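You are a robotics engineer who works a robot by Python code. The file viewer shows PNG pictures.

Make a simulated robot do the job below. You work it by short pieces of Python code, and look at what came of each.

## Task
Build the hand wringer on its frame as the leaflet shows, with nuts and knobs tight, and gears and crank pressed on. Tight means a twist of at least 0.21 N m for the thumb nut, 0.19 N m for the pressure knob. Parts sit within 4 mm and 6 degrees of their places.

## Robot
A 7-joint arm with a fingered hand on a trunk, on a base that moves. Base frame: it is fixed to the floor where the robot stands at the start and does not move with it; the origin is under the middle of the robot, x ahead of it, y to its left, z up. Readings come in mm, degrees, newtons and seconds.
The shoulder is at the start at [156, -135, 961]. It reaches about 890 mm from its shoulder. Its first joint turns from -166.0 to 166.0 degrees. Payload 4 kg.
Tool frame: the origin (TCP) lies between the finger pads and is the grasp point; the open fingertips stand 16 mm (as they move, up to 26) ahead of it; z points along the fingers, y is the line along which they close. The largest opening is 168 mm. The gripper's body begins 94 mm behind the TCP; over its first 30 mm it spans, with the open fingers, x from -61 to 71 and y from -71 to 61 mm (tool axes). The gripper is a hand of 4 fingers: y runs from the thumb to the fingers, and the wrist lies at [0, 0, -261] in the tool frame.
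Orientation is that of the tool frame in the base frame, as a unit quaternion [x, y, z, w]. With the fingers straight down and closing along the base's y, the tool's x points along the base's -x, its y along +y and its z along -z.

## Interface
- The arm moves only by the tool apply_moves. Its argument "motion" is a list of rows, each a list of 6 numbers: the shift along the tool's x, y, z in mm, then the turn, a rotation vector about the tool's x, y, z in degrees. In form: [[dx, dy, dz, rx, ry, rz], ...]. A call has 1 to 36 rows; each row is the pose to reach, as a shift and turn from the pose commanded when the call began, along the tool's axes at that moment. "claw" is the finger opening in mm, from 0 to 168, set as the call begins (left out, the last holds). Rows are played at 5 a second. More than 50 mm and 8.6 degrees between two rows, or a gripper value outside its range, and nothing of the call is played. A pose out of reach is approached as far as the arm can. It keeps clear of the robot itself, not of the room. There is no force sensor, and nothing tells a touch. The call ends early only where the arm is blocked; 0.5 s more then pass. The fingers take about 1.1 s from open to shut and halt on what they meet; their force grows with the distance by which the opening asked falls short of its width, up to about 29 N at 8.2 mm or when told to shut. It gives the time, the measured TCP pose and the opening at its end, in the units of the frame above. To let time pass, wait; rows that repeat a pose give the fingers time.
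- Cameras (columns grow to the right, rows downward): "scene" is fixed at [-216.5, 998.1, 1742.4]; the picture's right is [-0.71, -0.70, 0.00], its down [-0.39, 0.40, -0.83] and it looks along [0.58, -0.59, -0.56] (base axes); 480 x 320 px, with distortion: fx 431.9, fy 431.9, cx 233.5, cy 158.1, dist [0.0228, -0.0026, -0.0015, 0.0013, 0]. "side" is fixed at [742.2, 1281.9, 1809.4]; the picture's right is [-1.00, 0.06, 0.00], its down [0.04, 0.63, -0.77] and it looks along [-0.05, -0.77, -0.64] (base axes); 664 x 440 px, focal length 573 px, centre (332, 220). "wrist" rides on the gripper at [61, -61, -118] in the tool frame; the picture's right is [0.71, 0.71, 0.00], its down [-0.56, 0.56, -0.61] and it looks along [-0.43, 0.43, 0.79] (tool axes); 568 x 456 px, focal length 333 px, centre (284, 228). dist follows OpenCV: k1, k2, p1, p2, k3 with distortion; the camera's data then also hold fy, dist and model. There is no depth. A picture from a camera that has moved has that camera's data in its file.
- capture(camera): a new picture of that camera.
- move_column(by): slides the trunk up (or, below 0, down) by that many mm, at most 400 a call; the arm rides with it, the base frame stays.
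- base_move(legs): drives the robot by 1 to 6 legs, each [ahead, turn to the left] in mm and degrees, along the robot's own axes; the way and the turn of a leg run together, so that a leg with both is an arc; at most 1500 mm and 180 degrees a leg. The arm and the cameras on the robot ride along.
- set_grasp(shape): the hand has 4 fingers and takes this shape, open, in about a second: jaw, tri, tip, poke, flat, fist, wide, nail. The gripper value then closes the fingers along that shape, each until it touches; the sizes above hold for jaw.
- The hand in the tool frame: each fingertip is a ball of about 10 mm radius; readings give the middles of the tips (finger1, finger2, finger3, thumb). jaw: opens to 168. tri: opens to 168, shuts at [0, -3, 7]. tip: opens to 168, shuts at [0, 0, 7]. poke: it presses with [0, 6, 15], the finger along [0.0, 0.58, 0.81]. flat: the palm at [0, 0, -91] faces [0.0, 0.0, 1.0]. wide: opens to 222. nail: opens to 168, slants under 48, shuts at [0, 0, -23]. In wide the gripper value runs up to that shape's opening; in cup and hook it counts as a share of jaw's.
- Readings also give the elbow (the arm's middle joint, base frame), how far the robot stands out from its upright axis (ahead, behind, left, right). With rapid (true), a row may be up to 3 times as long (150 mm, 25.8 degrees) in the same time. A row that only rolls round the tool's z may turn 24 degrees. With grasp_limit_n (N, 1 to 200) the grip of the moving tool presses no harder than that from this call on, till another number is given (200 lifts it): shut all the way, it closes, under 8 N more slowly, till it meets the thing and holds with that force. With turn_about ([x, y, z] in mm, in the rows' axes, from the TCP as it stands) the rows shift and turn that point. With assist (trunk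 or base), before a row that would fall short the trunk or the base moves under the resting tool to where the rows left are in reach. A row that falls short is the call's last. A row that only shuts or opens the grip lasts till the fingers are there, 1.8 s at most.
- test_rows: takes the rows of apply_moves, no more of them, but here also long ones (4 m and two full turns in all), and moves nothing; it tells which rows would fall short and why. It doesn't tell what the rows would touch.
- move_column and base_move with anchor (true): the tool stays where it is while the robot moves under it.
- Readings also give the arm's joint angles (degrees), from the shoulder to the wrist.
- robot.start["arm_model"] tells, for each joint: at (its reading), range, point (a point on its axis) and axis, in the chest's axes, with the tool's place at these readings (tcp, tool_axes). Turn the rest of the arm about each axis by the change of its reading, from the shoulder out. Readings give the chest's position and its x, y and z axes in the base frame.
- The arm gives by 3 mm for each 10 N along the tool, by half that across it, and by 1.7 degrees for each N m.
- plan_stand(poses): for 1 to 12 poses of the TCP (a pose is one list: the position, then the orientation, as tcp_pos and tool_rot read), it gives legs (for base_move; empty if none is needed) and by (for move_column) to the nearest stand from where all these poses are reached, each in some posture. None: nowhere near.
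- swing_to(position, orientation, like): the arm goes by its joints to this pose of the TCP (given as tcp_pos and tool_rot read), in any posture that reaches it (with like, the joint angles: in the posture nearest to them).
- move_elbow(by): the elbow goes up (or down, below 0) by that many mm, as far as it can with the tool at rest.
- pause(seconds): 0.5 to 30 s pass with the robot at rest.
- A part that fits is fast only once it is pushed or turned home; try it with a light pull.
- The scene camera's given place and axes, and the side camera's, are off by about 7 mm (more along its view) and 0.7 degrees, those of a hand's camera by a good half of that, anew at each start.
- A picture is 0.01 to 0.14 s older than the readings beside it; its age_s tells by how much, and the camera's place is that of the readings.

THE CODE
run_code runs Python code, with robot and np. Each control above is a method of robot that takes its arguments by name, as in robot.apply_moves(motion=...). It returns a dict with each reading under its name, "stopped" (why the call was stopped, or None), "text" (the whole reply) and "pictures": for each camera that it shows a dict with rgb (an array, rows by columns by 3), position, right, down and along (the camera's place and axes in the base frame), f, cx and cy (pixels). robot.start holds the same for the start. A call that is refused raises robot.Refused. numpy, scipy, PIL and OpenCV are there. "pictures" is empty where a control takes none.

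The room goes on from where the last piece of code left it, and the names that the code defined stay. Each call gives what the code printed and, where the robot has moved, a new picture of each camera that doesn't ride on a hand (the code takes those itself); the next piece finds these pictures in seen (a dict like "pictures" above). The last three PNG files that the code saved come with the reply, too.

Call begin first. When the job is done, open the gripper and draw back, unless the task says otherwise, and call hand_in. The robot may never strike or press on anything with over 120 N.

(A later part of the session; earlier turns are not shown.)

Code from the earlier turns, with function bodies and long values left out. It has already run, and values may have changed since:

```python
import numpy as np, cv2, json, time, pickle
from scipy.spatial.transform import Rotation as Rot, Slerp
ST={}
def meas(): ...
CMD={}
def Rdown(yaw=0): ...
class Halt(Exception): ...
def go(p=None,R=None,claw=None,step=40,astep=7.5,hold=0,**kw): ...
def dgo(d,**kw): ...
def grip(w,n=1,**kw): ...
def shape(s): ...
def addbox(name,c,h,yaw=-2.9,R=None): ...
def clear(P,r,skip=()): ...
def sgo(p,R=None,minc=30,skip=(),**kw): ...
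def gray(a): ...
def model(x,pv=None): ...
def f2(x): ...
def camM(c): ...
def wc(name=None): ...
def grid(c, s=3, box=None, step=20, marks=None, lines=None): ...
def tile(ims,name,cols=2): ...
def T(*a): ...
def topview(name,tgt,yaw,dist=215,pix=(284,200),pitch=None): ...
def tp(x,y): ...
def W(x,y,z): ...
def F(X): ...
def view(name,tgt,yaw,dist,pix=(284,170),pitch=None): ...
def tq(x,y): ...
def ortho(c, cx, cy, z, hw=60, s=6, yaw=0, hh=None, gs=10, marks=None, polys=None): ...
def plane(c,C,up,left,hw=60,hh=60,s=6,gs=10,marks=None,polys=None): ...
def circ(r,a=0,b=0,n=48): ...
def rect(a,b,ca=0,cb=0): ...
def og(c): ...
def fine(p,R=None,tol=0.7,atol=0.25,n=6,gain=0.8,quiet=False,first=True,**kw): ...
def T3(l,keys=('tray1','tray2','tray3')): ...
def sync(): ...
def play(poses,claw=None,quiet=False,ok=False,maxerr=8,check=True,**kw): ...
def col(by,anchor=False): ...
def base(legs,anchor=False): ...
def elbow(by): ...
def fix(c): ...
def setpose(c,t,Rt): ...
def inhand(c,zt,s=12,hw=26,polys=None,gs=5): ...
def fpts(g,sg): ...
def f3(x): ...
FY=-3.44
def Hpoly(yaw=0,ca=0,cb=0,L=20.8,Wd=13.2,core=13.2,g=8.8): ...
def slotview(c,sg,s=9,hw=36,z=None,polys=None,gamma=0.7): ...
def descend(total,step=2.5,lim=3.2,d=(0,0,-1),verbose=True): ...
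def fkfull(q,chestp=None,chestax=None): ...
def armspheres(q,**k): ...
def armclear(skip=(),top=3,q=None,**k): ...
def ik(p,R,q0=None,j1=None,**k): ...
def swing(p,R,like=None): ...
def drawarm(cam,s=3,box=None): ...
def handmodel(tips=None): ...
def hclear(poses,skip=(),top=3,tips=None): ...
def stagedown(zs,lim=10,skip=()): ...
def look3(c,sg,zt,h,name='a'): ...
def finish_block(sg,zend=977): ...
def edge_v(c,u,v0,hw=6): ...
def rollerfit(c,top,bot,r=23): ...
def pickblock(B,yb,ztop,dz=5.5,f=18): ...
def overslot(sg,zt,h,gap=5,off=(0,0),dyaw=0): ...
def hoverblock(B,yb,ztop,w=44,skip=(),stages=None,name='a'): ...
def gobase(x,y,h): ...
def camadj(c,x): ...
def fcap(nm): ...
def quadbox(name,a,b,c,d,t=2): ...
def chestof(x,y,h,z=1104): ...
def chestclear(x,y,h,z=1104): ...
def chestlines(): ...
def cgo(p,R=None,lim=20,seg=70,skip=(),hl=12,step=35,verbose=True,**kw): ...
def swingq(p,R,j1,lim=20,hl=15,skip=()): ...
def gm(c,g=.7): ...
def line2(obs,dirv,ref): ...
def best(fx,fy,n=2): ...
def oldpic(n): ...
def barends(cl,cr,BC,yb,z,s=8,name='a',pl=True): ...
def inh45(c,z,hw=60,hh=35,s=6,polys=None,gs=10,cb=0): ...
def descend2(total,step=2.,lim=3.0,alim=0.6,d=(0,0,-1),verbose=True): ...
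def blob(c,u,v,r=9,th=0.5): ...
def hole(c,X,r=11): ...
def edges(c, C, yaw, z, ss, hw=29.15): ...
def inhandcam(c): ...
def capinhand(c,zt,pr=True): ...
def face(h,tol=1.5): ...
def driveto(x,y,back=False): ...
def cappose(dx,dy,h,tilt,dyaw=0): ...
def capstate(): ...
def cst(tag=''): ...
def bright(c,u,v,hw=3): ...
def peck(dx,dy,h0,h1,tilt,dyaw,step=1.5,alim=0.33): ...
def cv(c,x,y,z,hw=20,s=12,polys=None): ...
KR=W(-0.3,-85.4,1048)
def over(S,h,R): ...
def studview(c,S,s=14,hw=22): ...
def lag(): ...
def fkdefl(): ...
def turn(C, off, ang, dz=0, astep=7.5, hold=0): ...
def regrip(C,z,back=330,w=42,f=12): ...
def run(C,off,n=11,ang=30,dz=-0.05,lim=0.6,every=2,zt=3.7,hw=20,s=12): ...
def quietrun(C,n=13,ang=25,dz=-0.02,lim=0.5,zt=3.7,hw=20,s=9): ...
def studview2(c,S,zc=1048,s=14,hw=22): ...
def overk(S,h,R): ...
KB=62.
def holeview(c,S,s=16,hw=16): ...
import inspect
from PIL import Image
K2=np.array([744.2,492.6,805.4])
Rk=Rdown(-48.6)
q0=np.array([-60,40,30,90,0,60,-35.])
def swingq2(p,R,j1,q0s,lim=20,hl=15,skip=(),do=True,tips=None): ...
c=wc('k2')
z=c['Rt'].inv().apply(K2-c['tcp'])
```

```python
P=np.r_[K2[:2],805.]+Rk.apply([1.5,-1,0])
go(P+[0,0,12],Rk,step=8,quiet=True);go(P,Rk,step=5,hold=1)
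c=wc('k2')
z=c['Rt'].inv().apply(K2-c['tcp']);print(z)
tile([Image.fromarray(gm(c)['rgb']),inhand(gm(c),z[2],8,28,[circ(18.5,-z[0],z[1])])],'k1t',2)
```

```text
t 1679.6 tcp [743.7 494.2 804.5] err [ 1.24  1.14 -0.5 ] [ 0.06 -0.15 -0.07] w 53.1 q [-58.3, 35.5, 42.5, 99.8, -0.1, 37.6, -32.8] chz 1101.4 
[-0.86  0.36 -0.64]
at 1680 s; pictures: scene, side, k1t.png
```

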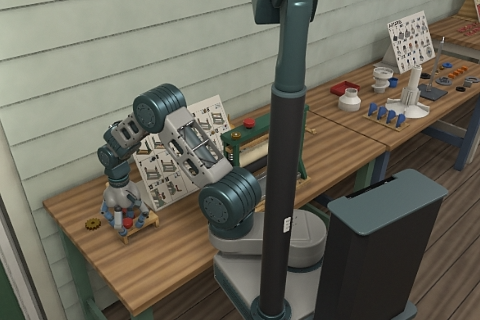

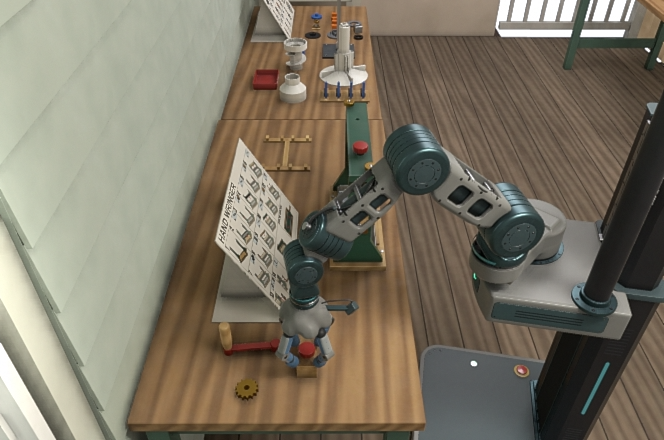

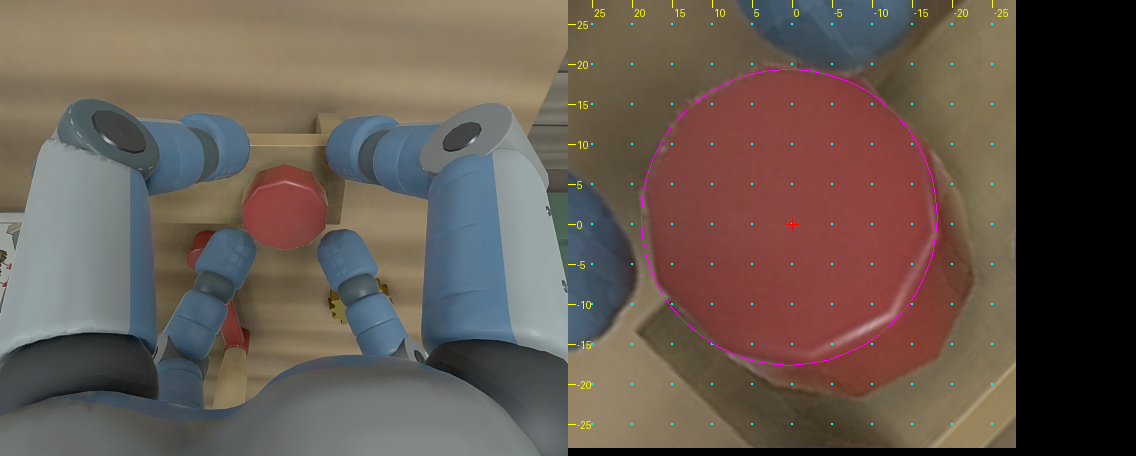

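```python
dgo(Rk.apply([0,-0.7,0]),quiet=True)
grip(0,3,grasp_limit_n=12)
a=inhand(gm(wc('k2a')),-0.4,8,28)
ok=descend2(60,5.,lim=3.5,alim=0.8,d=(0,0,1))
c=wc('k2')
tile([a,inhand(gm(c),-0.4,8,28),Image.fromarray(gm(c)['rgb'])],'k1t',3)
```

```text
t 1681.8 tcp [742.7 494.4 805.2] err [0.77 1.8  0.2 ] [ 0.06 -0.15 -0.07] w 33.2 q [-58.4, 35.6, 42.3, 100.0, -0.1, 37.6, -32.9] chz 1101.4 
[125.93 490.56 809.7 ] [ 0.55  0.23 -0.3 ] [ 0.07 -0.15 -0.07] 33.2
[125.93 490.56 813.9 ] [ 0.55  0.23 -1.1 ] [ 0.07 -0.15 -0.07] 33.2
[125.24 490.32 819.5 ] [-0.13 -0.01 -0.5 ] [ 0.13 -0.3  -0.07] 33.2
[125.24 490.42 826.3 ] [-0.14  0.09  1.3 ] [ 0.07 -0.15 -0.07] 33.2
[124.53 490.58 830.9 ] [-0.85  0.25  0.9 ] [ 0.07 -0.15 -0.07] 33.2
[125.6  489.44 836.6 ] [ 0.22 -0.89  1.6 ] [ 0.07 -0.15 -0.07] 33.2
[124.59 489.48 840.6 ] [-0.78 -0.85  0.6 ] [ 0.07 -0.15 -0.07] 33.2
[125.67 489.84 844.9 ] [ 0.3  -0.48 -0.1 ] [ 0.07 -0.15 -0.07] 33.4
[126.55 490.3  849.3 ] [ 1.17 -0.03 -0.7 ] [ 0.07 -0.15 -0.07] 33.7
[125.66 490.14 854.5 ] [ 0.28 -0.18 -0.5 ] [ 0.07 -0.15 -0.07] 33.7
[124.77 489.89 859.4 ] [-0.61 -0.44 -0.6 ] [ 0.07 -0.15 -0.07] 33.7
[124.69 489.58 862.7 ] [-0.69 -0.74 -2.3 ] [ 0.07 -0.15 -0.07] 33.3
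at 1690 s; pictures: scene, side, k1t.png
```

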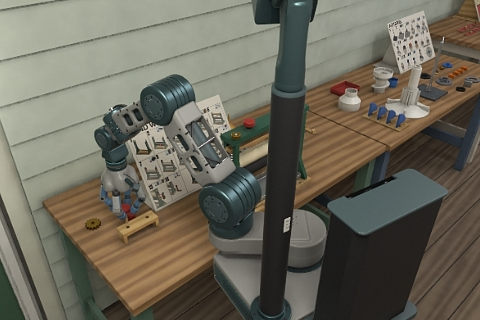

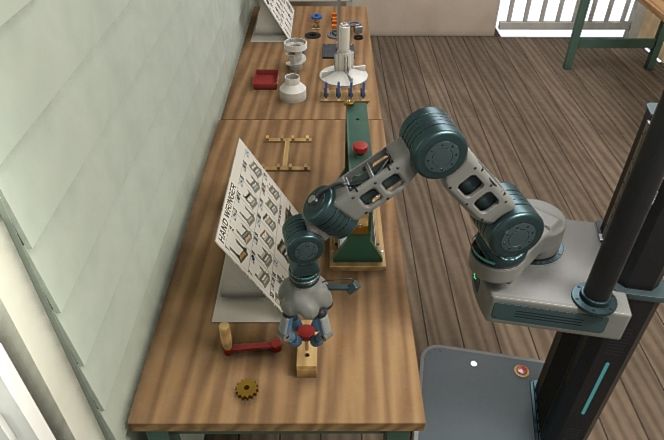

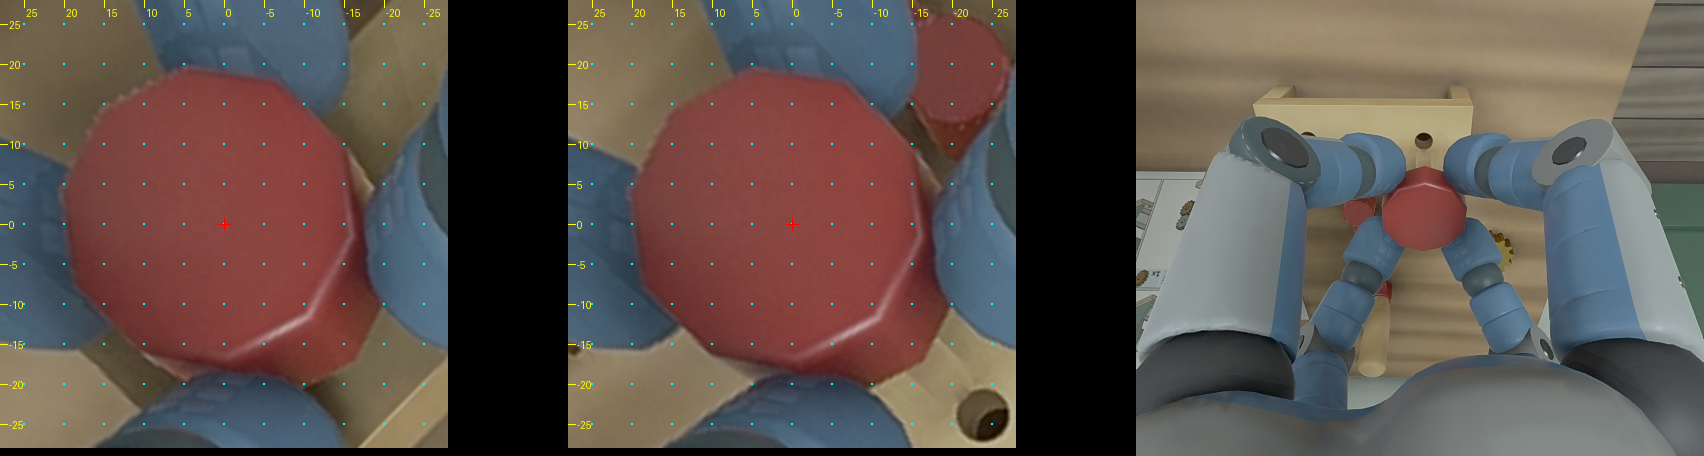

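```python
cgo(np.array([700,470,980.]),Rk)
for st in [(160,70,0),(190,70,0),(200,100,-5),(200,150,-14),(220,200,-14),(160,0,0),(200,0,0)]:
    out=[]
    for j1 in [0,-20]:
        qs=[ik(np.r_[KR[:2],z],Rdown(20),np.array([j1,20,0,100,0,80,-150.]),j1,**chestof(*st)) for z in [1140,1114,1070]]
        out.append([(round(q[5]),round(q[2]),round(r,1)) for q,r in qs])
    print(st,out,chestclear(*st))
```

```text
[721.6 479.1 921.4] [-57.8, 36.6, 22.6, 105.3, -0.2, 51.9, -34.3] [('table', 183)] ('knobs', 49)
[698.2 473.1 979.9] [-60.5, 40.8, 13.3, 105.7, -0.3, 60.9, -35.8] [('table', 187)] ('knobs', 106)
(160, 70, 0) [[(90, -17, 0.0), (85, -18, 0.0), (76, -17, 0.0)], [(89, -8, 0.0), (84, -8, 0.0), (75, -7, 0.0)]] [('table', 157)]
(190, 70, 0) [[(91, -22, 0.0), (86, -23, 0.0), (77, -22, 0.0)], [(89, -12, 0.0), (84, -12, 0.0), (75, -12, 0.0)]] [('table', 134)]
(200, 100, -5) [[(91, -22, 0.0), (86, -23, 0.0), (77, -22, 0.0)], [(89, -12, 0.0), (84, -13, 0.0), (75, -12, 0.0)]] [('table', 129)]
(200, 150, -14) [[(90, -19, 0.0), (85, -19, 0.0), (76, -19, 0.0)], [(89, -10, 0.0), (84, -10, 0.0), (75, -10, 0.0)]] [('table', 128)]
(220, 200, -14) [[(89, -13, 0.0), (84, -14, 0.0), (75, -13, 0.0)], [(89, -3, 0.2), (84, -5, 1.5), (75, -7, 1.2)]] [('table', 117)]
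(160, 0, 0) [[(91, -24, 0.0), (86, -25, 0.0), (78, -25, 0.0)], [(90, -17, 0.0), (85, -17, 0.0), (76, -17, 0.0)]] [('table', 154)]
(200, 0, 0) [[(94, -32, 0.0), (89, -33, 0.0), (81, -34, 0.0)], [(91, -24, 0.0), (86, -25, 0.0), (77, -24, 0.0)]] [('table', 124)]
at 1692 s; pictures: scene, side
```

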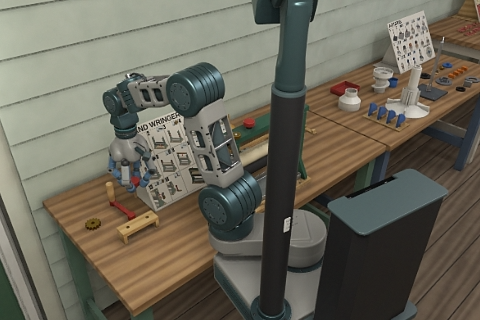

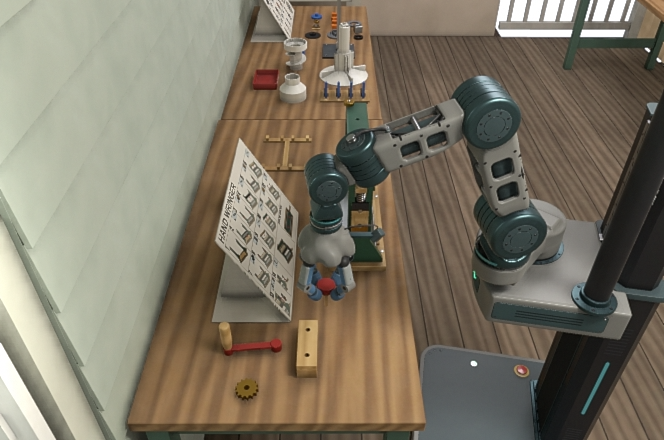

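```python
for st in [(160,-100,0),(150,-248,0),(120,-248,0),(130,70,0)]:
    out=[]
    for j1 in [0,-30,-60,-90]:
        qs=[ik(np.r_[KR[:2],z],Rdown(20),np.array([j1,20,0,100,0,80,-150.]),j1,**chestof(*st)) for z in [1140,1114,1070]]
        out.append([(round(q[5]),round(q[2]),round(r,1)) for q,r in qs])
    print(st,out,chestclear(*st))
cgo(np.array([640,400,1060.]),Rk)
```

```text
(160, -100, 0) [[(92, -27, 0.0), (87, -28, 0.0), (78, -28, 0.0)], [(91, -21, 0.0), (86, -22, 0.0), (77, -21, 0.0)], [(89, -4, 0.0), (84, -5, 0.0), (75, -4, 0.0)], [(94, 15, 0.0), (88, 15, 0.0), (79, 14, 0.0)]] [('table', 149)]
(150, -248, 0) [[(89, -12, 0.0), (84, -12, 0.0), (75, -11, 0.0)], [(90, -17, 0.0), (85, -17, 0.0), (76, -17, 0.0)], [(89, -7, 0.0), (84, -7, 0.0), (75, -7, 0.0)], [(92, 11, 0.0), (87, 11, 0.0), (78, 11, 0.0)]] [('table', 149)]
(120, -248, 0) [[(89, -7, 0.0), (84, -7, 0.0), (75, -6, 0.0)], [(89, -11, 0.0), (84, -11, 0.0), (75, -11, 0.0)], [(90, 0, 0.0), (84, -1, 0.0), (76, 0, 0.0)], [(95, 19, 0.0), (89, 18, 0.0), (80, 18, 0.0)]] [('table', 173)]
(130, 70, 0) [[(89, -12, 0.0), (84, -12, 0.0), (75, -12, 0.0)], [(90, 3, 0.0), (85, 3, 0.0), (76, 3, 0.0)], [(98, 25, 0.0), (92, 23, 0.0), (83, 23, 0.0)], [(114, 49, 0.7), (112, 53, 0.4), (100, 50, 0.0)]] [('table', 182)]
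[ 667.5  437.5 1018.6] [-58.6, 44.0, 3.4, 110.1, -0.4, 66.3, -40.7] [('table', 184)] ('knobs', 161)
[ 637.1  399.2 1060.8] [-55.6, 47.2, -6.5, 112.5, -0.7, 73.9, -46.5] [('table', 181)] ('cap', 163)
at 1694 s; pictures: scene, side
```

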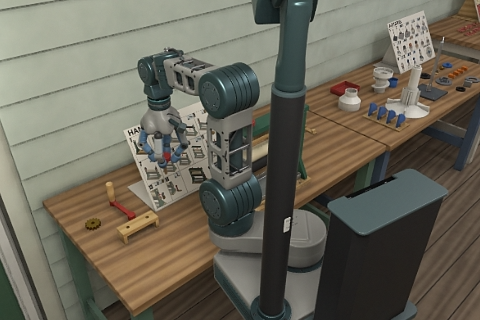

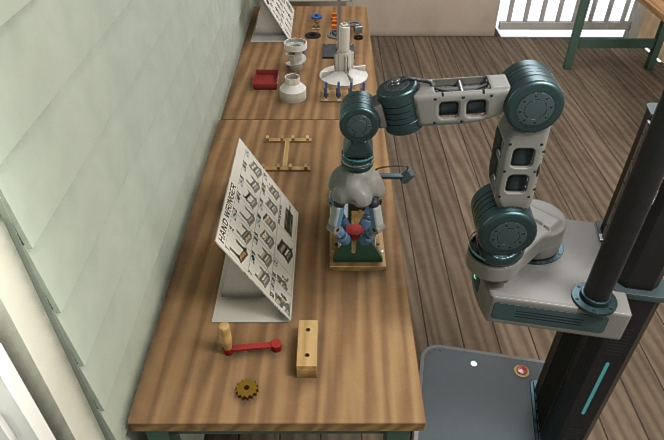

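```python
cgo(np.array([610,380,1120.]),Rk)
swingq2(np.array([610,380,1175.]),Rk,-45,ST['joint angles'])
print(ST['chest position'],ST['stands out'])
```

```text
[ 609.2  380.8 1122.4] [-52.7, 48.0, -13.9, 107.4, -2.0, 86.3, -48.9] [('table', 178)] ('nutL', 162)
plan [-45.  36. -15.  98.   0.  97. -47.] ('table', 170) ('nutL', 168) mid [ 611.  380. 1138.] [ 611.  380. 1149.] [ 611.  380. 1160.]
swing t 1695.9 tcp [ 609.7  378.7 1175.6] err [-0.3 -1.3  0.6] [ 0.06 -0.15 -0.17] w 32.7 q [-44.8, 35.5, -15.0, 97.8, 0.8, 97.2, -47.2] chz 1101.8 
[('table', 170), ('nutL', 202), ('cap', 208)] [-44.8, 35.5, -15.0, 97.8, 0.8, 97.2, -47.2]
[163.4, 333.0, 1101.8] [489.0, 259.0, 267.0, 267.0]
at 1696 s; pictures: scene, side
```

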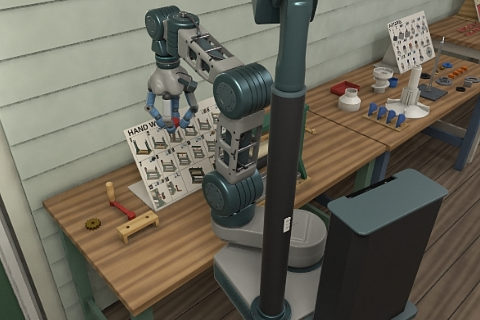

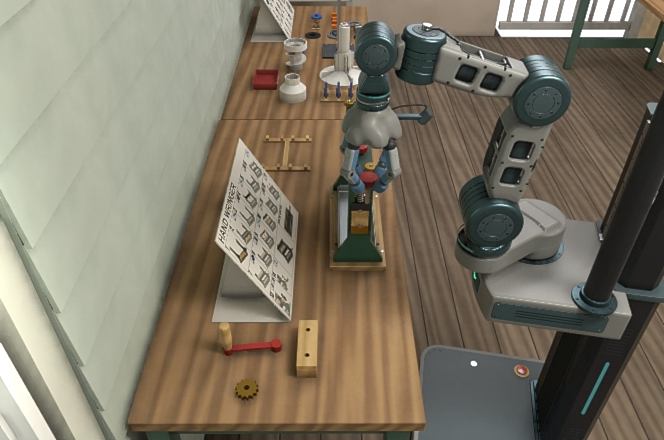

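```python
driveto(145,-248);print(ST['robot x, y, heading'],ST['stopped'])
face(0);print(ST['robot x, y, heading'],ST['stopped'],ST['chest position'],meas()[0],ST['joint angles'])
c=wc('k2')
tile([inhand(gm(c),-0.4,8,28),Image.fromarray(gm(c)['rgb'])],'k1t',2)
```

```text
base t 1700.4 tcp [ 288.8  -98.6 1176.1] err [-0.32 -0.35  1.1 ] [-0.06  0.06  0.03] w 32.9 q [-44.8, 35.5, -15.0, 97.7, 0.9, 97.2, -47.2] chz 1101.8 
[164.8, 330.1, -94.1]
base t 1701.8 tcp [ 304.8  -93.6 1175.6] err [-0.2  -0.47  0.6 ] [-0.01 -0.04 -0.06] w 32.9 q [-44.8, 35.5, -15.0, 97.7, 0.9, 97.2, -47.3] chz 1101.8 
[161.7, 330.9, -92.1]
base t 1705.8 tcp [ 300.5 -666.5 1175.3] err [-0.88 -0.75  0.3 ] [-0.22  0.11 -0.11] w 32.9 q [-44.8, 35.5, -15.0, 97.7, 0.9, 97.2, -47.3] chz 1102.0 
[146.8, -242.9, -90.4]
[146.8, -242.9, -90.4] None
base t 1710.7 tcp [ 567.5  -75.7 1175.1] err [-0.5  0.8  0.1] [-0.04 -0.11 -0.05] w 33.5 q [-44.7, 35.4, -14.9, 97.7, 0.9, 97.2, -47.2] chz 1101.6 
[148.6, -240.7, 1.2]
[148.6, -240.7, 1.2] None [149.1, -241.6, 1101.6] [ 567.5  -75.7 1175.1] [-44.7, 35.4, -14.9, 97.7, 0.9, 97.2, -47.2]
at 1711 s; pictures: scene, side, k1t.png
```

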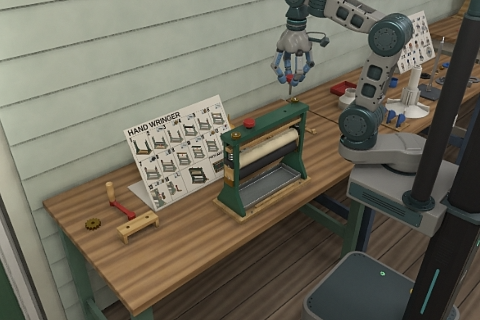

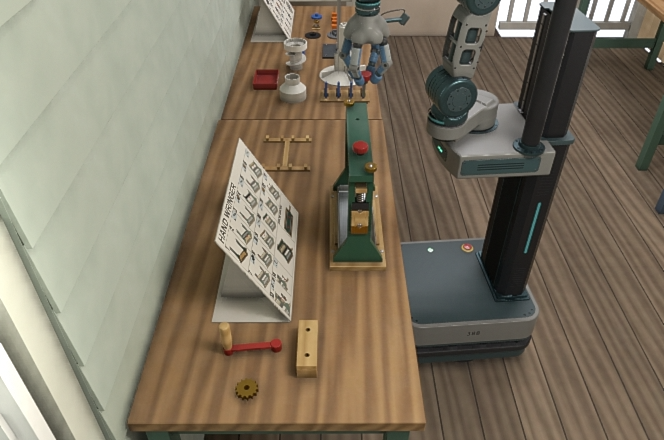

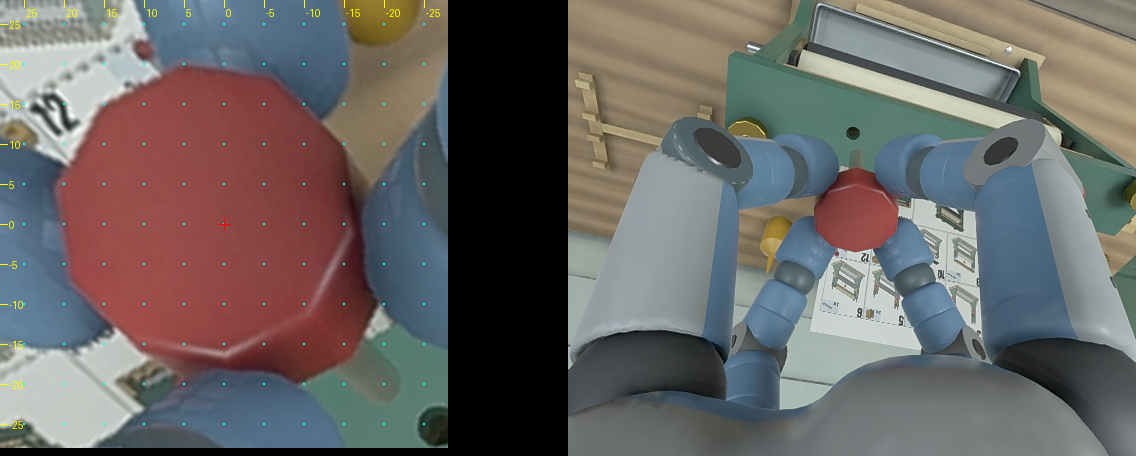

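```python
Rn=Rdown(78)
go(np.r_[KR[:2],1175.],Rn,step=15,astep=12)
swingq2(np.r_[KR[:2],1126.],Rn,-40,ST['joint angles'],hl=10)
go(np.r_[KR[:2],1126.],Rn,hold=1)
c=wc('k2')
tile([inhand(gm(c),KB,16,16,[circ(4.3,0.4,2.0)]),holeview(c,KR),Image.fromarray(gm(c)['rgb'])],'k1t',3)
```

```text
t 1713.2 tcp [ 582.4  -75.8 1175.3] err [ 0.46 -1.25  0.3 ] [-0.18 -0.14 -0.02] w 33.5 q [-27.5, 8.2, -15.8, 98.4, -0.8, 97.4, -146.5] chz 1101.2 
plan [ -40.   29.  -15.  108.   -0.   87. -155.] ('cap', 119) ('nutR', 55) mid [ 584.  -73. 1161.] [ 584.  -73. 1151.] [ 584.  -73. 1140.]
swing t 1714.4 tcp [ 580.6  -74.8 1125.4] err [-1.27 -0.17 -0.6 ] [ 0.09  0.07 -0.18] w 33.5 q [-37.9, 25.0, -15.8, 108.3, 0.5, 87.5, -154.2] chz 1101.1 
[('cap', 137), ('postR', 142), ('roll2', 150)] [-37.9, 25.0, -15.8, 108.3, 0.5, 87.5, -154.2]
 t 1715.4 tcp [ 582.7  -72.6 1125.7] err [ 0.76  1.95 -0.3 ] [-0.09 -0.07 -0.02] w 33.4 q [-38.0, 24.5, -15.6, 108.2, 1.7, 87.4, -154.8] chz 1101.1
at 1715 s; pictures: scene, side, k1t.png
```

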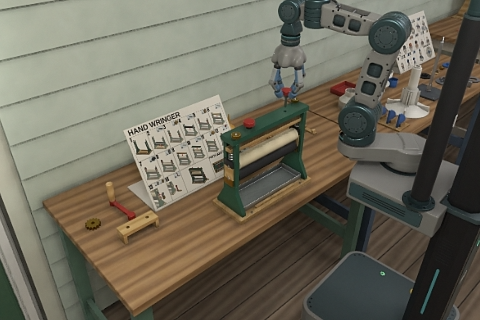

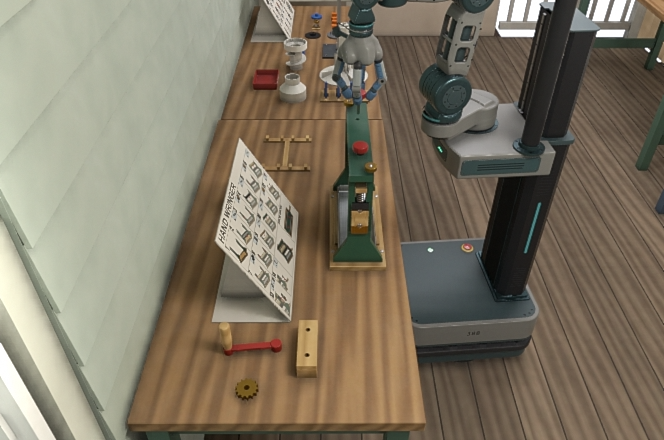

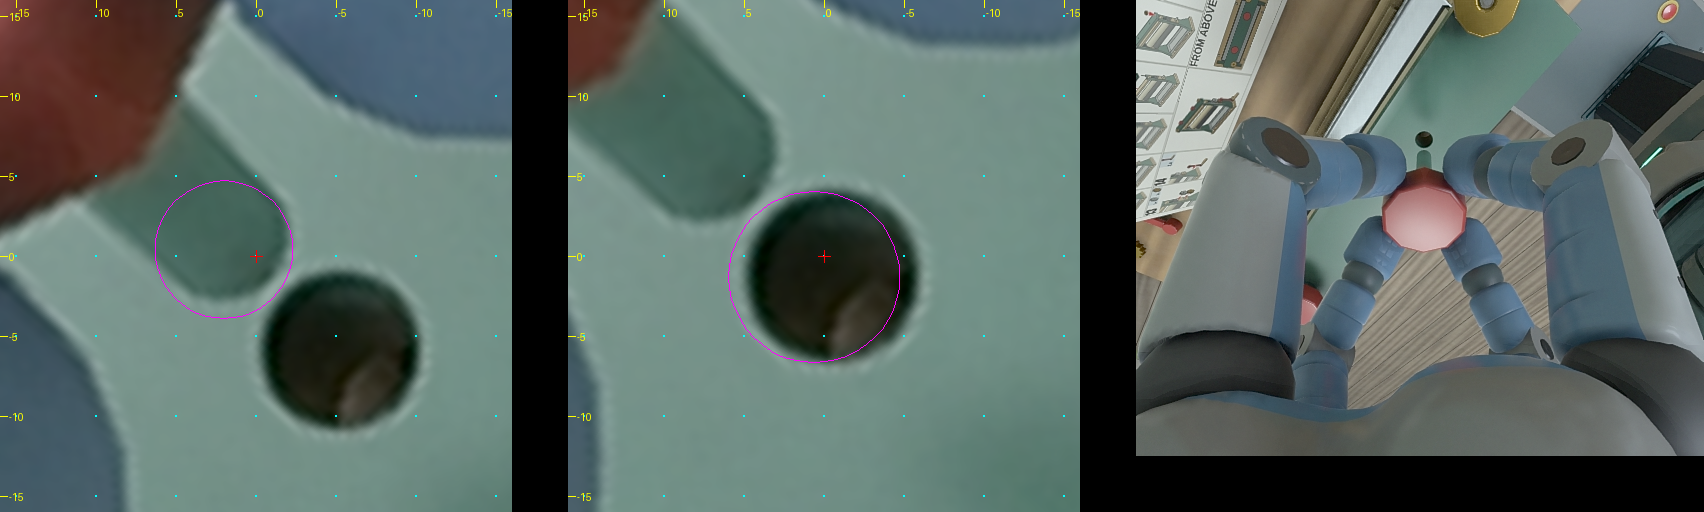

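```python
P=CMD['p']+Rn.apply([2.5,-2.8,0])
go(np.r_[P[:2],1120.],Rn,quiet=True);go(np.r_[P[:2],1114.],Rn,hold=1)
c=wc('k2')
tile([inhand(gm(c),KB,16,16,[circ(4.3,1.3,2.2)]),holeview(c,KR),Image.fromarray(gm(c)['rgb'])],'k1t',3)
```

```text
t 1717.1 tcp [ 584.3  -77.1 1114.4] err [0.14 0.48 0.4 ] [-0.18 -0.14 -0.09] w 33.4 q [-37.5, 24.7, -15.6, 110.4, 1.1, 85.2, -154.9] chz 1101.1
at 1717 s; pictures: scene, side, k1t.png
```

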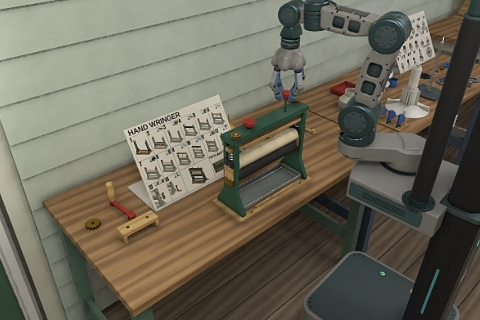

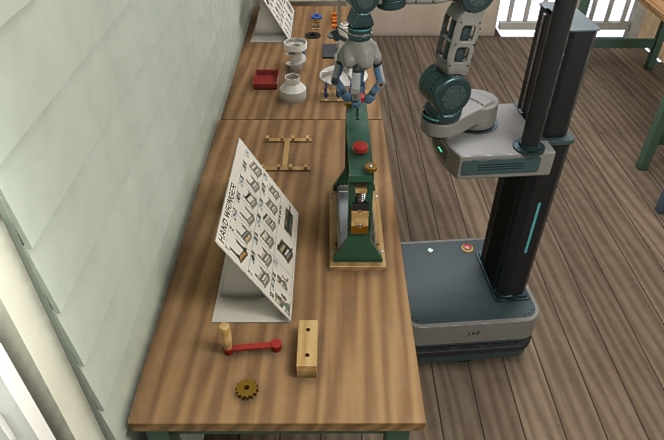

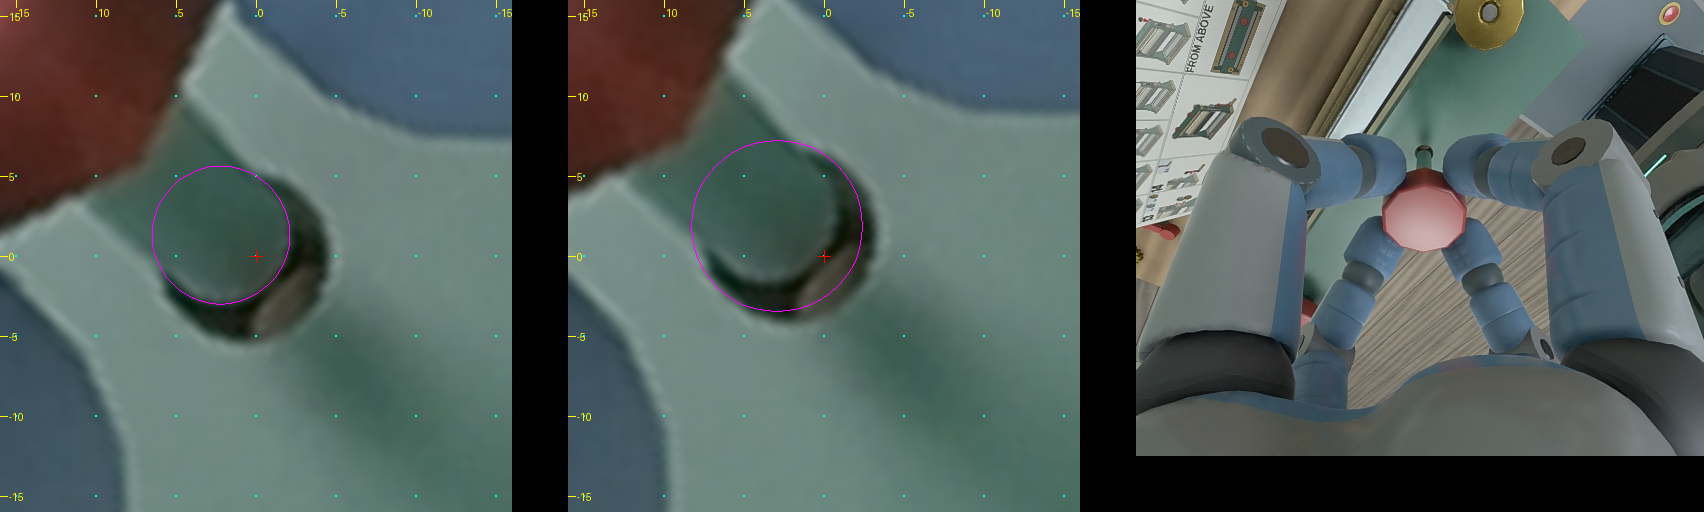

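```python
ok=descend2(10,2.,lim=3.0,alim=0.7)
if ok: ok=descend2(30,3.,lim=3.0,alim=0.7)
if ok: ok=descend2(5,1.,lim=2.5,alim=0.7)
print(ok,meas()[0],CMD['p'],ST['joint angles'])
c=wc('k1'); 
tile([Image.fromarray(gm(c)['rgb']),inhand(gm(c),-0.4,9,25)],'k1t',2)
```

```text
[   1.57  -88.85 1112.9 ] [-0.52 -0.56  0.9 ] [-0.17 -0.15 -0.09] 33.3
[   4.66  -88.46 1110.1 ] [ 2.56 -0.17  0.1 ] [-0.17 -0.15 -0.09] 33.3
[   3.42  -87.93 1108.8 ] [1.33 0.36 0.8 ] [-0.17 -0.15 -0.09] 33.7
[   3.14  -88.25 1106.7 ] [1.04 0.04 0.7 ] [ 0.08 -0.08 -0.09] 33.7
[   1.08  -87.37 1103.  ] [-1.01  0.92 -1.  ] [ 0.    0.   -0.18] 33.4
[   3.54  -88.23 1100.1 ] [ 1.44  0.06 -0.9 ] [-0.16  0.01 -0.18] 33.4
[   2.09  -87.41 1098.1 ] [-0.01  0.88  0.1 ] [ 0.08 -0.08 -0.18] 33.2
[   2.16  -87.01 1095.4 ] [0.07 1.28 0.4 ] [ 0.08  0.08 -0.18] 33.6
[   3.07  -87.05 1092.6 ] [0.97 1.24 0.6 ] [ 0.    0.   -0.18] 33.6
[   2.38  -87.29 1090.2 ] [0.29 0.99 1.2 ] [ 0.    0.   -0.18] 33.1
[   3.25  -88.34 1087.  ] [ 1.15 -0.06  1.  ] [ 0.    0.   -0.02] 33.4
[   2.79  -87.37 1084.6 ] [0.69 0.92 1.6 ] [-0.08 -0.08 -0.18] 33.3
[   3.57  -87.12 1080.4 ] [1.48 1.17 0.4 ] [-0.08 -0.08 -0.18] 33.3
[   1.97  -87.12 1077.4 ] [-0.13  1.17  0.4 ] [-0.01 -0.16 -0.18] 33.2
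[   1.47  -87.15 1074.5 ] [-0.62  1.14  0.5 ] [-0.17 -0.15 -0.18] 33.2
[   1.48  -87.25 1074.4 ] [-0.62  1.04  1.4 ] [-0.01 -0.16 -0.18] 33.2
[   1.38  -87.25 1074.3 ] [-0.72  1.03  2.3 ] [-0.09 -0.24 -0.18] 33.5
[   1.38  -87.25 1074.  ] [-0.72  1.03  3.  ] [-0.09 -0.24 -0.18] 34.2
False [ 583.5  -76.5 1074. ] [ 584.16  -77.58 1071.  ] [-37.5, 24.7, -15.6, 118.3, 0.3, 77.0, -154.1]
at 1731 s; pictures: scene, side, k1t.png
```

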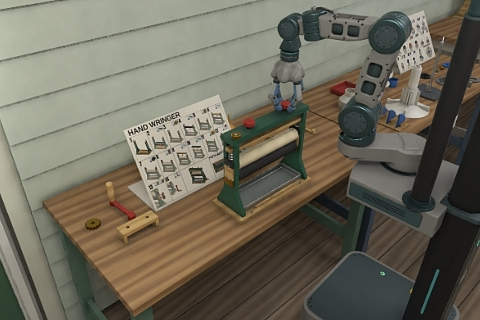

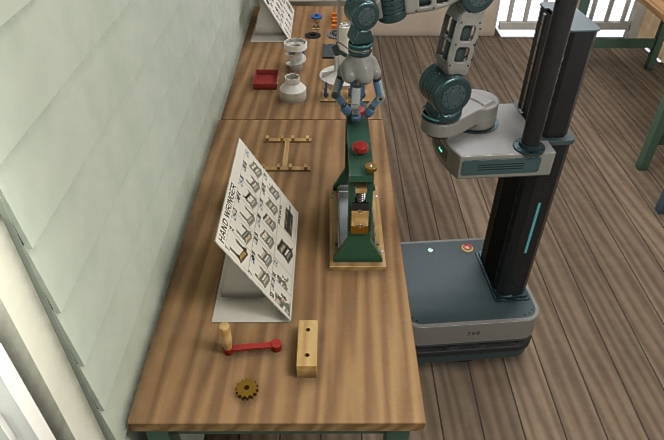

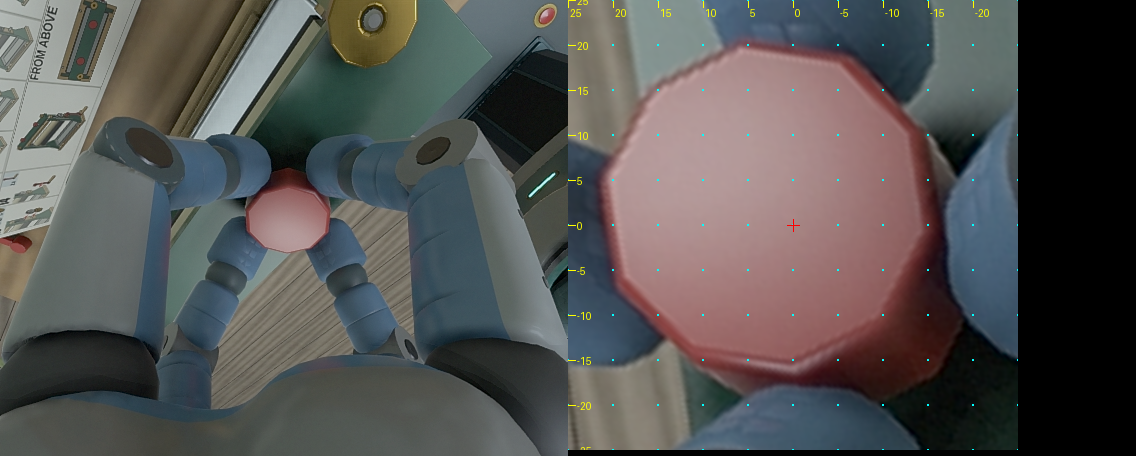

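```python
off=np.array([-0.8,1.8,0])
go(np.r_[CMD['p'][:2]+[-0.3,0.6],1071.8],quiet=True)
KC2=CMD['p']+CMD['R'].apply(off);print(KC2,F(KC2))
ims,ls=run(KC2,off,n=11,ang=29,dz=-0.05,lim=0.6,every=2,zt=-1,hw=25,s=8)
tile(ims,'k1t',3)
```

```text
[ 582.26  -75.82 1071.8 ] [   0.1   -86.65 1071.8 ]
0 0.03 0.06 [-0.19  2.    2.65] 1074.4 -127.2 34.1
1 0.28 0.03 [0.18 2.48 2.8 ] 1074.5 -101.0 33.8
2 0.17 0.1 [0.61 2.37 2.85] 1074.5 -73.2 33.8
3 0.3 0.11 [ 1.98 -0.16  2.9 ] 1074.5 -46.5 33.9
4 0.26 0.01 [ 1.91 -0.01  3.05] 1074.6 -17.9 33.9
5 0.25 -0.0 [ 1.55 -0.46  3.  ] 1074.5 10.4 34.2
6 0.44 -0.01 [ 0.45 -0.37  1.95] 1073.4 38.6 34.2
7 0.13 0.1 [ 0.01 -0.25  1.8 ] 1073.2 67.6 33.9
8 0.25 -0.01 [-0.25  1.76  3.65] 1075.0 95.9 33.5
9 -0.05 -0.1 [-0.49  2.22  3.5 ] 1074.8 124.5 33.5
10 0.17 0.03 [0.48 0.75 2.85] 1074.1 153.4 33.8
at 1746 s; pictures: scene, side, k1t.png
```

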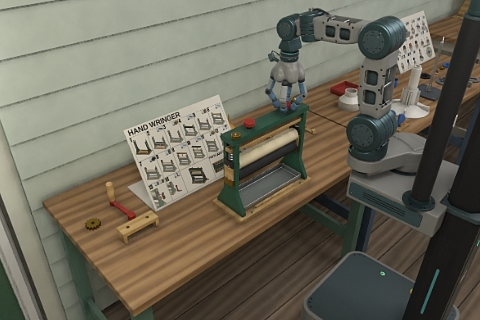

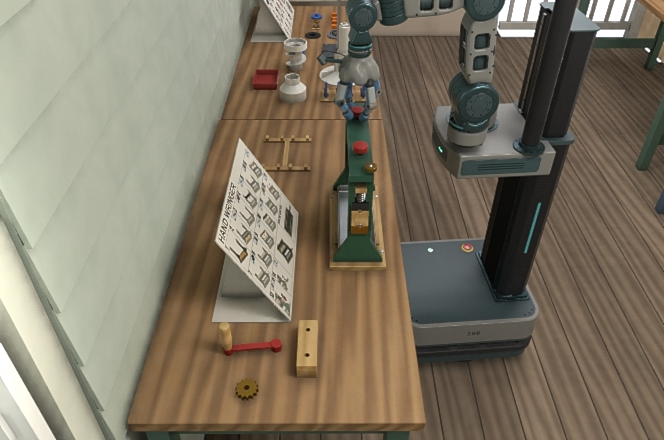

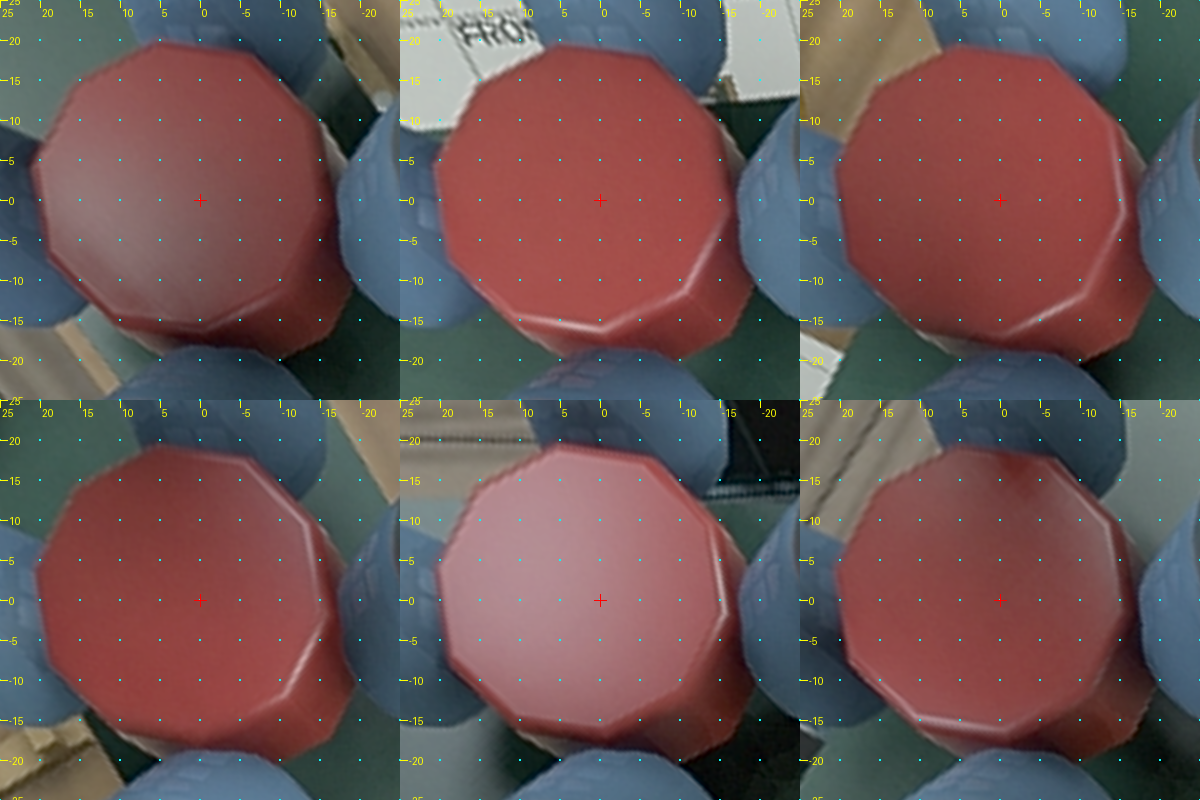

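```python
go(np.r_[CMD['p'][:2],1073.5],quiet=True)
KC2=KC2+[0.6,0.9,0]
ims=[]
for k in range(3):
    c0=regrip(KC2,1073.2-0.7*k,back=320 if k==0 else 325,w=52,f=12)
    ims.append(inhand(gm(c0),0,8,25))
    t,im=quietrun(KC2,n=13,ang=25,dz=-0.08,lim=0.55,zt=0,hw=25,s=8);ims.append(im)
    if t: break
tile(ims,'k1t',4)
```

```text
[0.0, -0.29, -0.1, -0.32, -0.26, -0.36, -0.16, -0.02, 0.08, 0.18, -0.1, 0.14, -0.33] e [ 0.39  0.12 -0.04] z 1072.2 q7 158.8 w 36.0 fk -0.07
[0.0, -0.04, -0.1, -0.32, -0.26, 0.12, -0.0, -0.02, -0.17, -0.28, -0.33, 0.04, -0.08] e [ 0.49 -0.07 -0.75] z 1071.5 q7 157.9 w 32.5 fk 0.05
[0.26, -0.04, 0.01, -0.2, -0.16, 0.06, -0.0, -0.08, -0.28, 0.06, 0.02, 0.04, 0.24] e [0.21 0.52 0.11] z 1070.8 q7 158.2 w 32.4 fk 0.09
at 1811 s; pictures: scene, side, k1t.png
```

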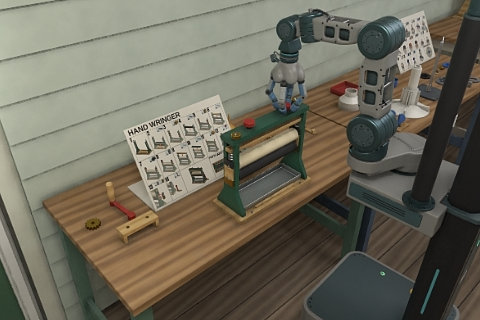

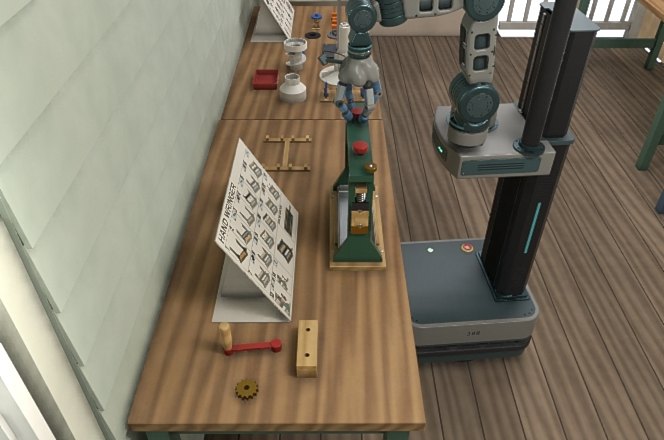

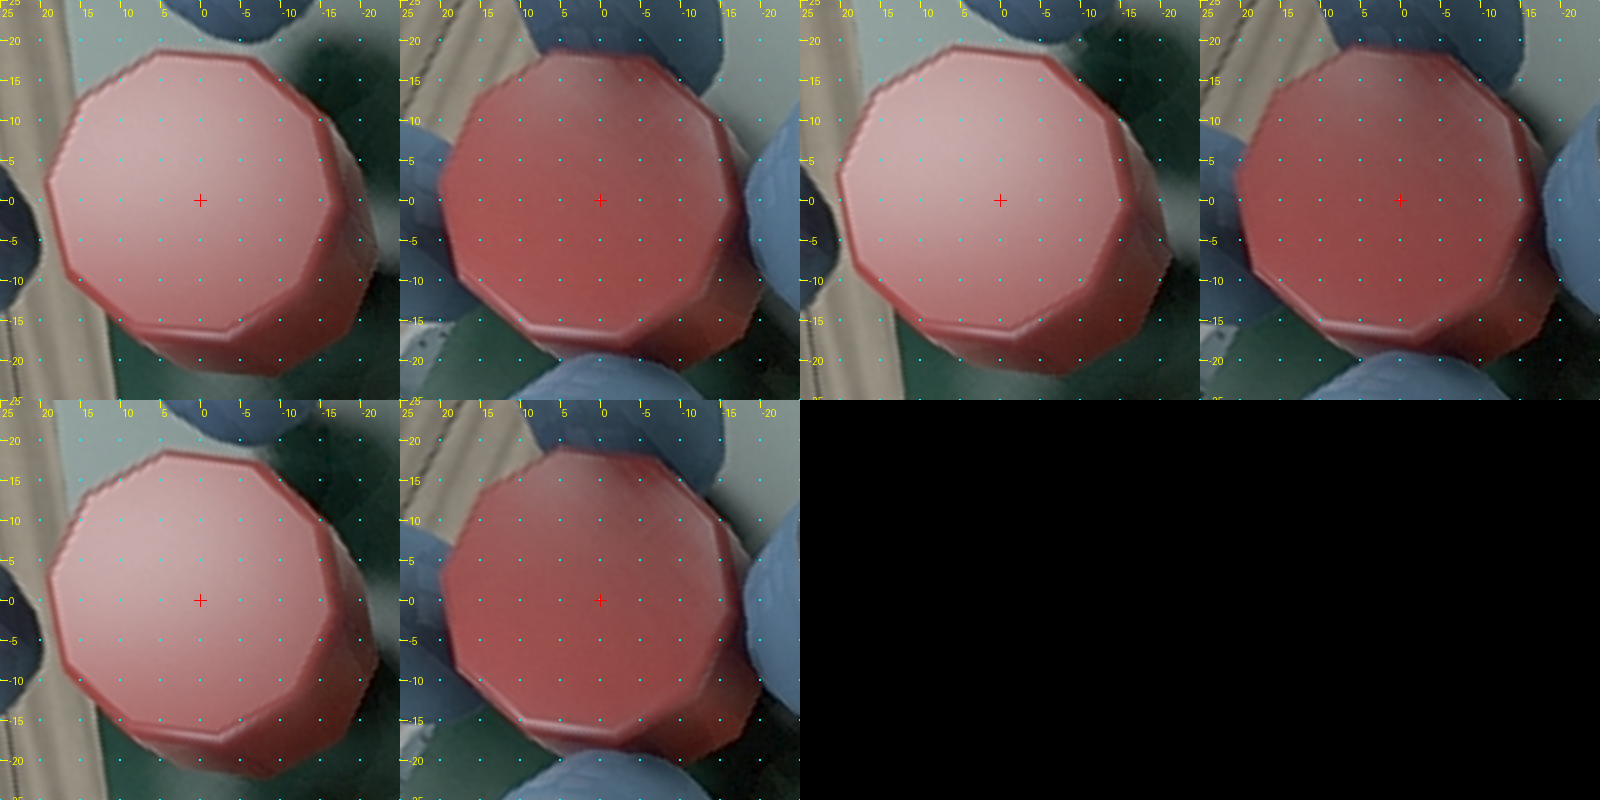

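```python
c0=regrip(KC2,1071.2,back=325,w=52,f=12)
a=inhand(gm(c0),0,8,25)
t,im=quietrun(KC2,n=26,ang=12,dz=-0.035,lim=0.55,zt=0,hw=25,s=8)
tile([a,im],'k1t',4)
```

```text
[-0.1, -0.13, -0.08, -0.15, -0.11, -0.0, 0.07, -0.14, -0.07, 0.04, 0.38, 0.48, 0.81] e [ 0.59 -0.52  0.14] z 1070.7 q7 -9.4 w 32.7 fk -0.06
at 1830 s; pictures: scene, side, k1t.png
```

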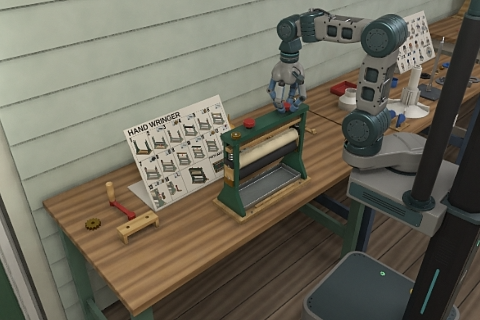

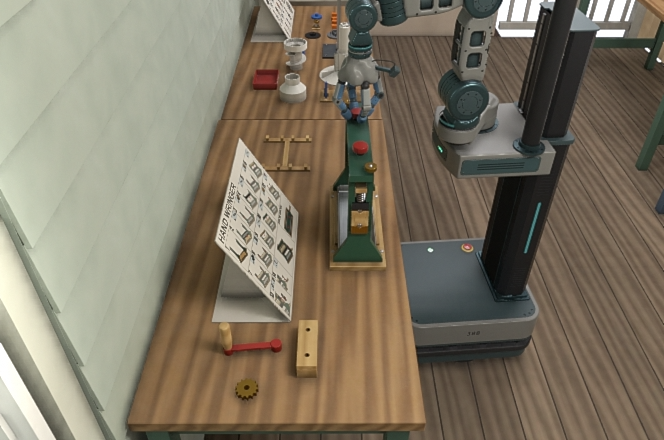

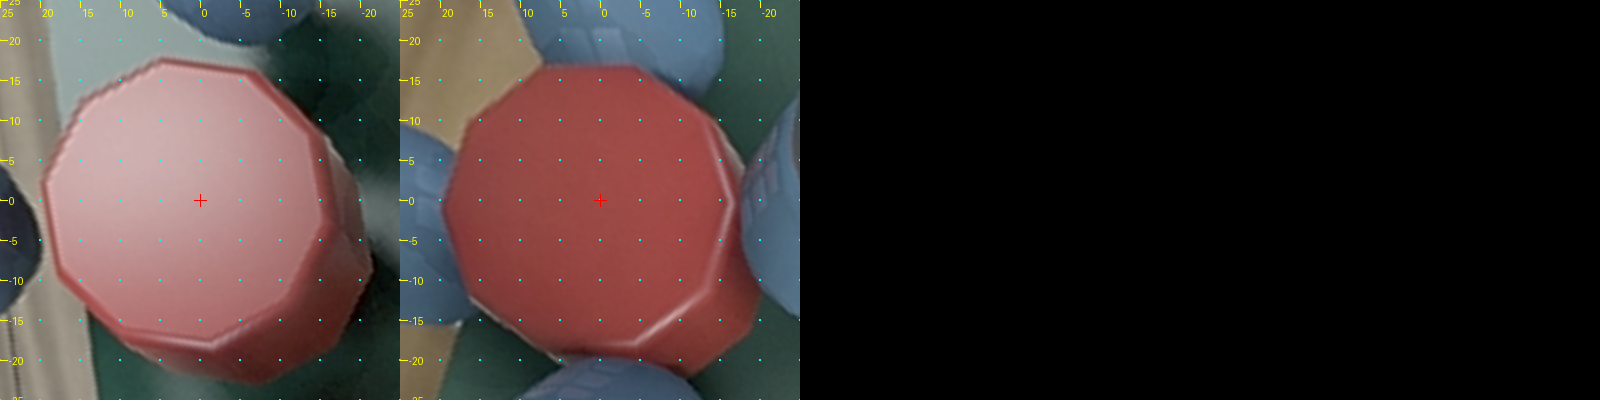

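```python
turn(KC2,np.zeros(3),2,hold=2);print('after +2',lag(),ST['joint angles'][6])
grip(52,3,quiet=True);print('released',lag(),ST['joint angles'][6])
go(CMD['p']+[0,0,0.8],quiet=True,hold=1);print(lag())
a=inhand(gm(wc('w')),1.5,8,25)
go(np.r_[KC2[:2],1110],step=12,quiet=True)
addbox('knobR',np.r_[KC2[:2],1059.],[20,20,11],FY)
c=wc('w2')
tile([a,Image.fromarray(gm(c)['rgb'])],'k1t',2)
print(ST['joint angles'],CMD['R'].as_euler('zyx',degrees=True))
ims=[]
for n in ['051','053','056','060']:
    p=oldpic(n);print(n,type(p), p.keys() if hasattr(p,'keys') else '')
```

```text
after +2 (np.float64(0.6066221916356895), array([-0.46, -0.08,  0.16])) -7.1
released (np.float64(0.12275026280917914), array([-0.96,  0.52, -1.24])) -6.4
(np.float64(0.1227500171160151), array([-0.16, -0.78,  0.26]))
[-55.8, 51.5, -8.8, 105.0, 0.9, 83.8, -6.4] [-101.    0.  180.]
051 <class 'dict'> dict_keys(['position', 'right', 'down', 'along', 'f', 'cx', 'cy', 'age_s', 'rgb'])
053 <class 'dict'> dict_keys(['position', 'right', 'down', 'along', 'f', 'cx', 'cy', 'age_s', 'rgb'])
056 <class 'dict'> dict_keys(['position', 'right', 'down', 'along', 'f', 'cx', 'cy', 'age_s', 'rgb'])
060 <class 'dict'> dict_keys(['position', 'right', 'down', 'along', 'f', 'cx', 'cy', 'age_s', 'rgb'])
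at 1834 s; pictures: scene, side, k1t.png
```

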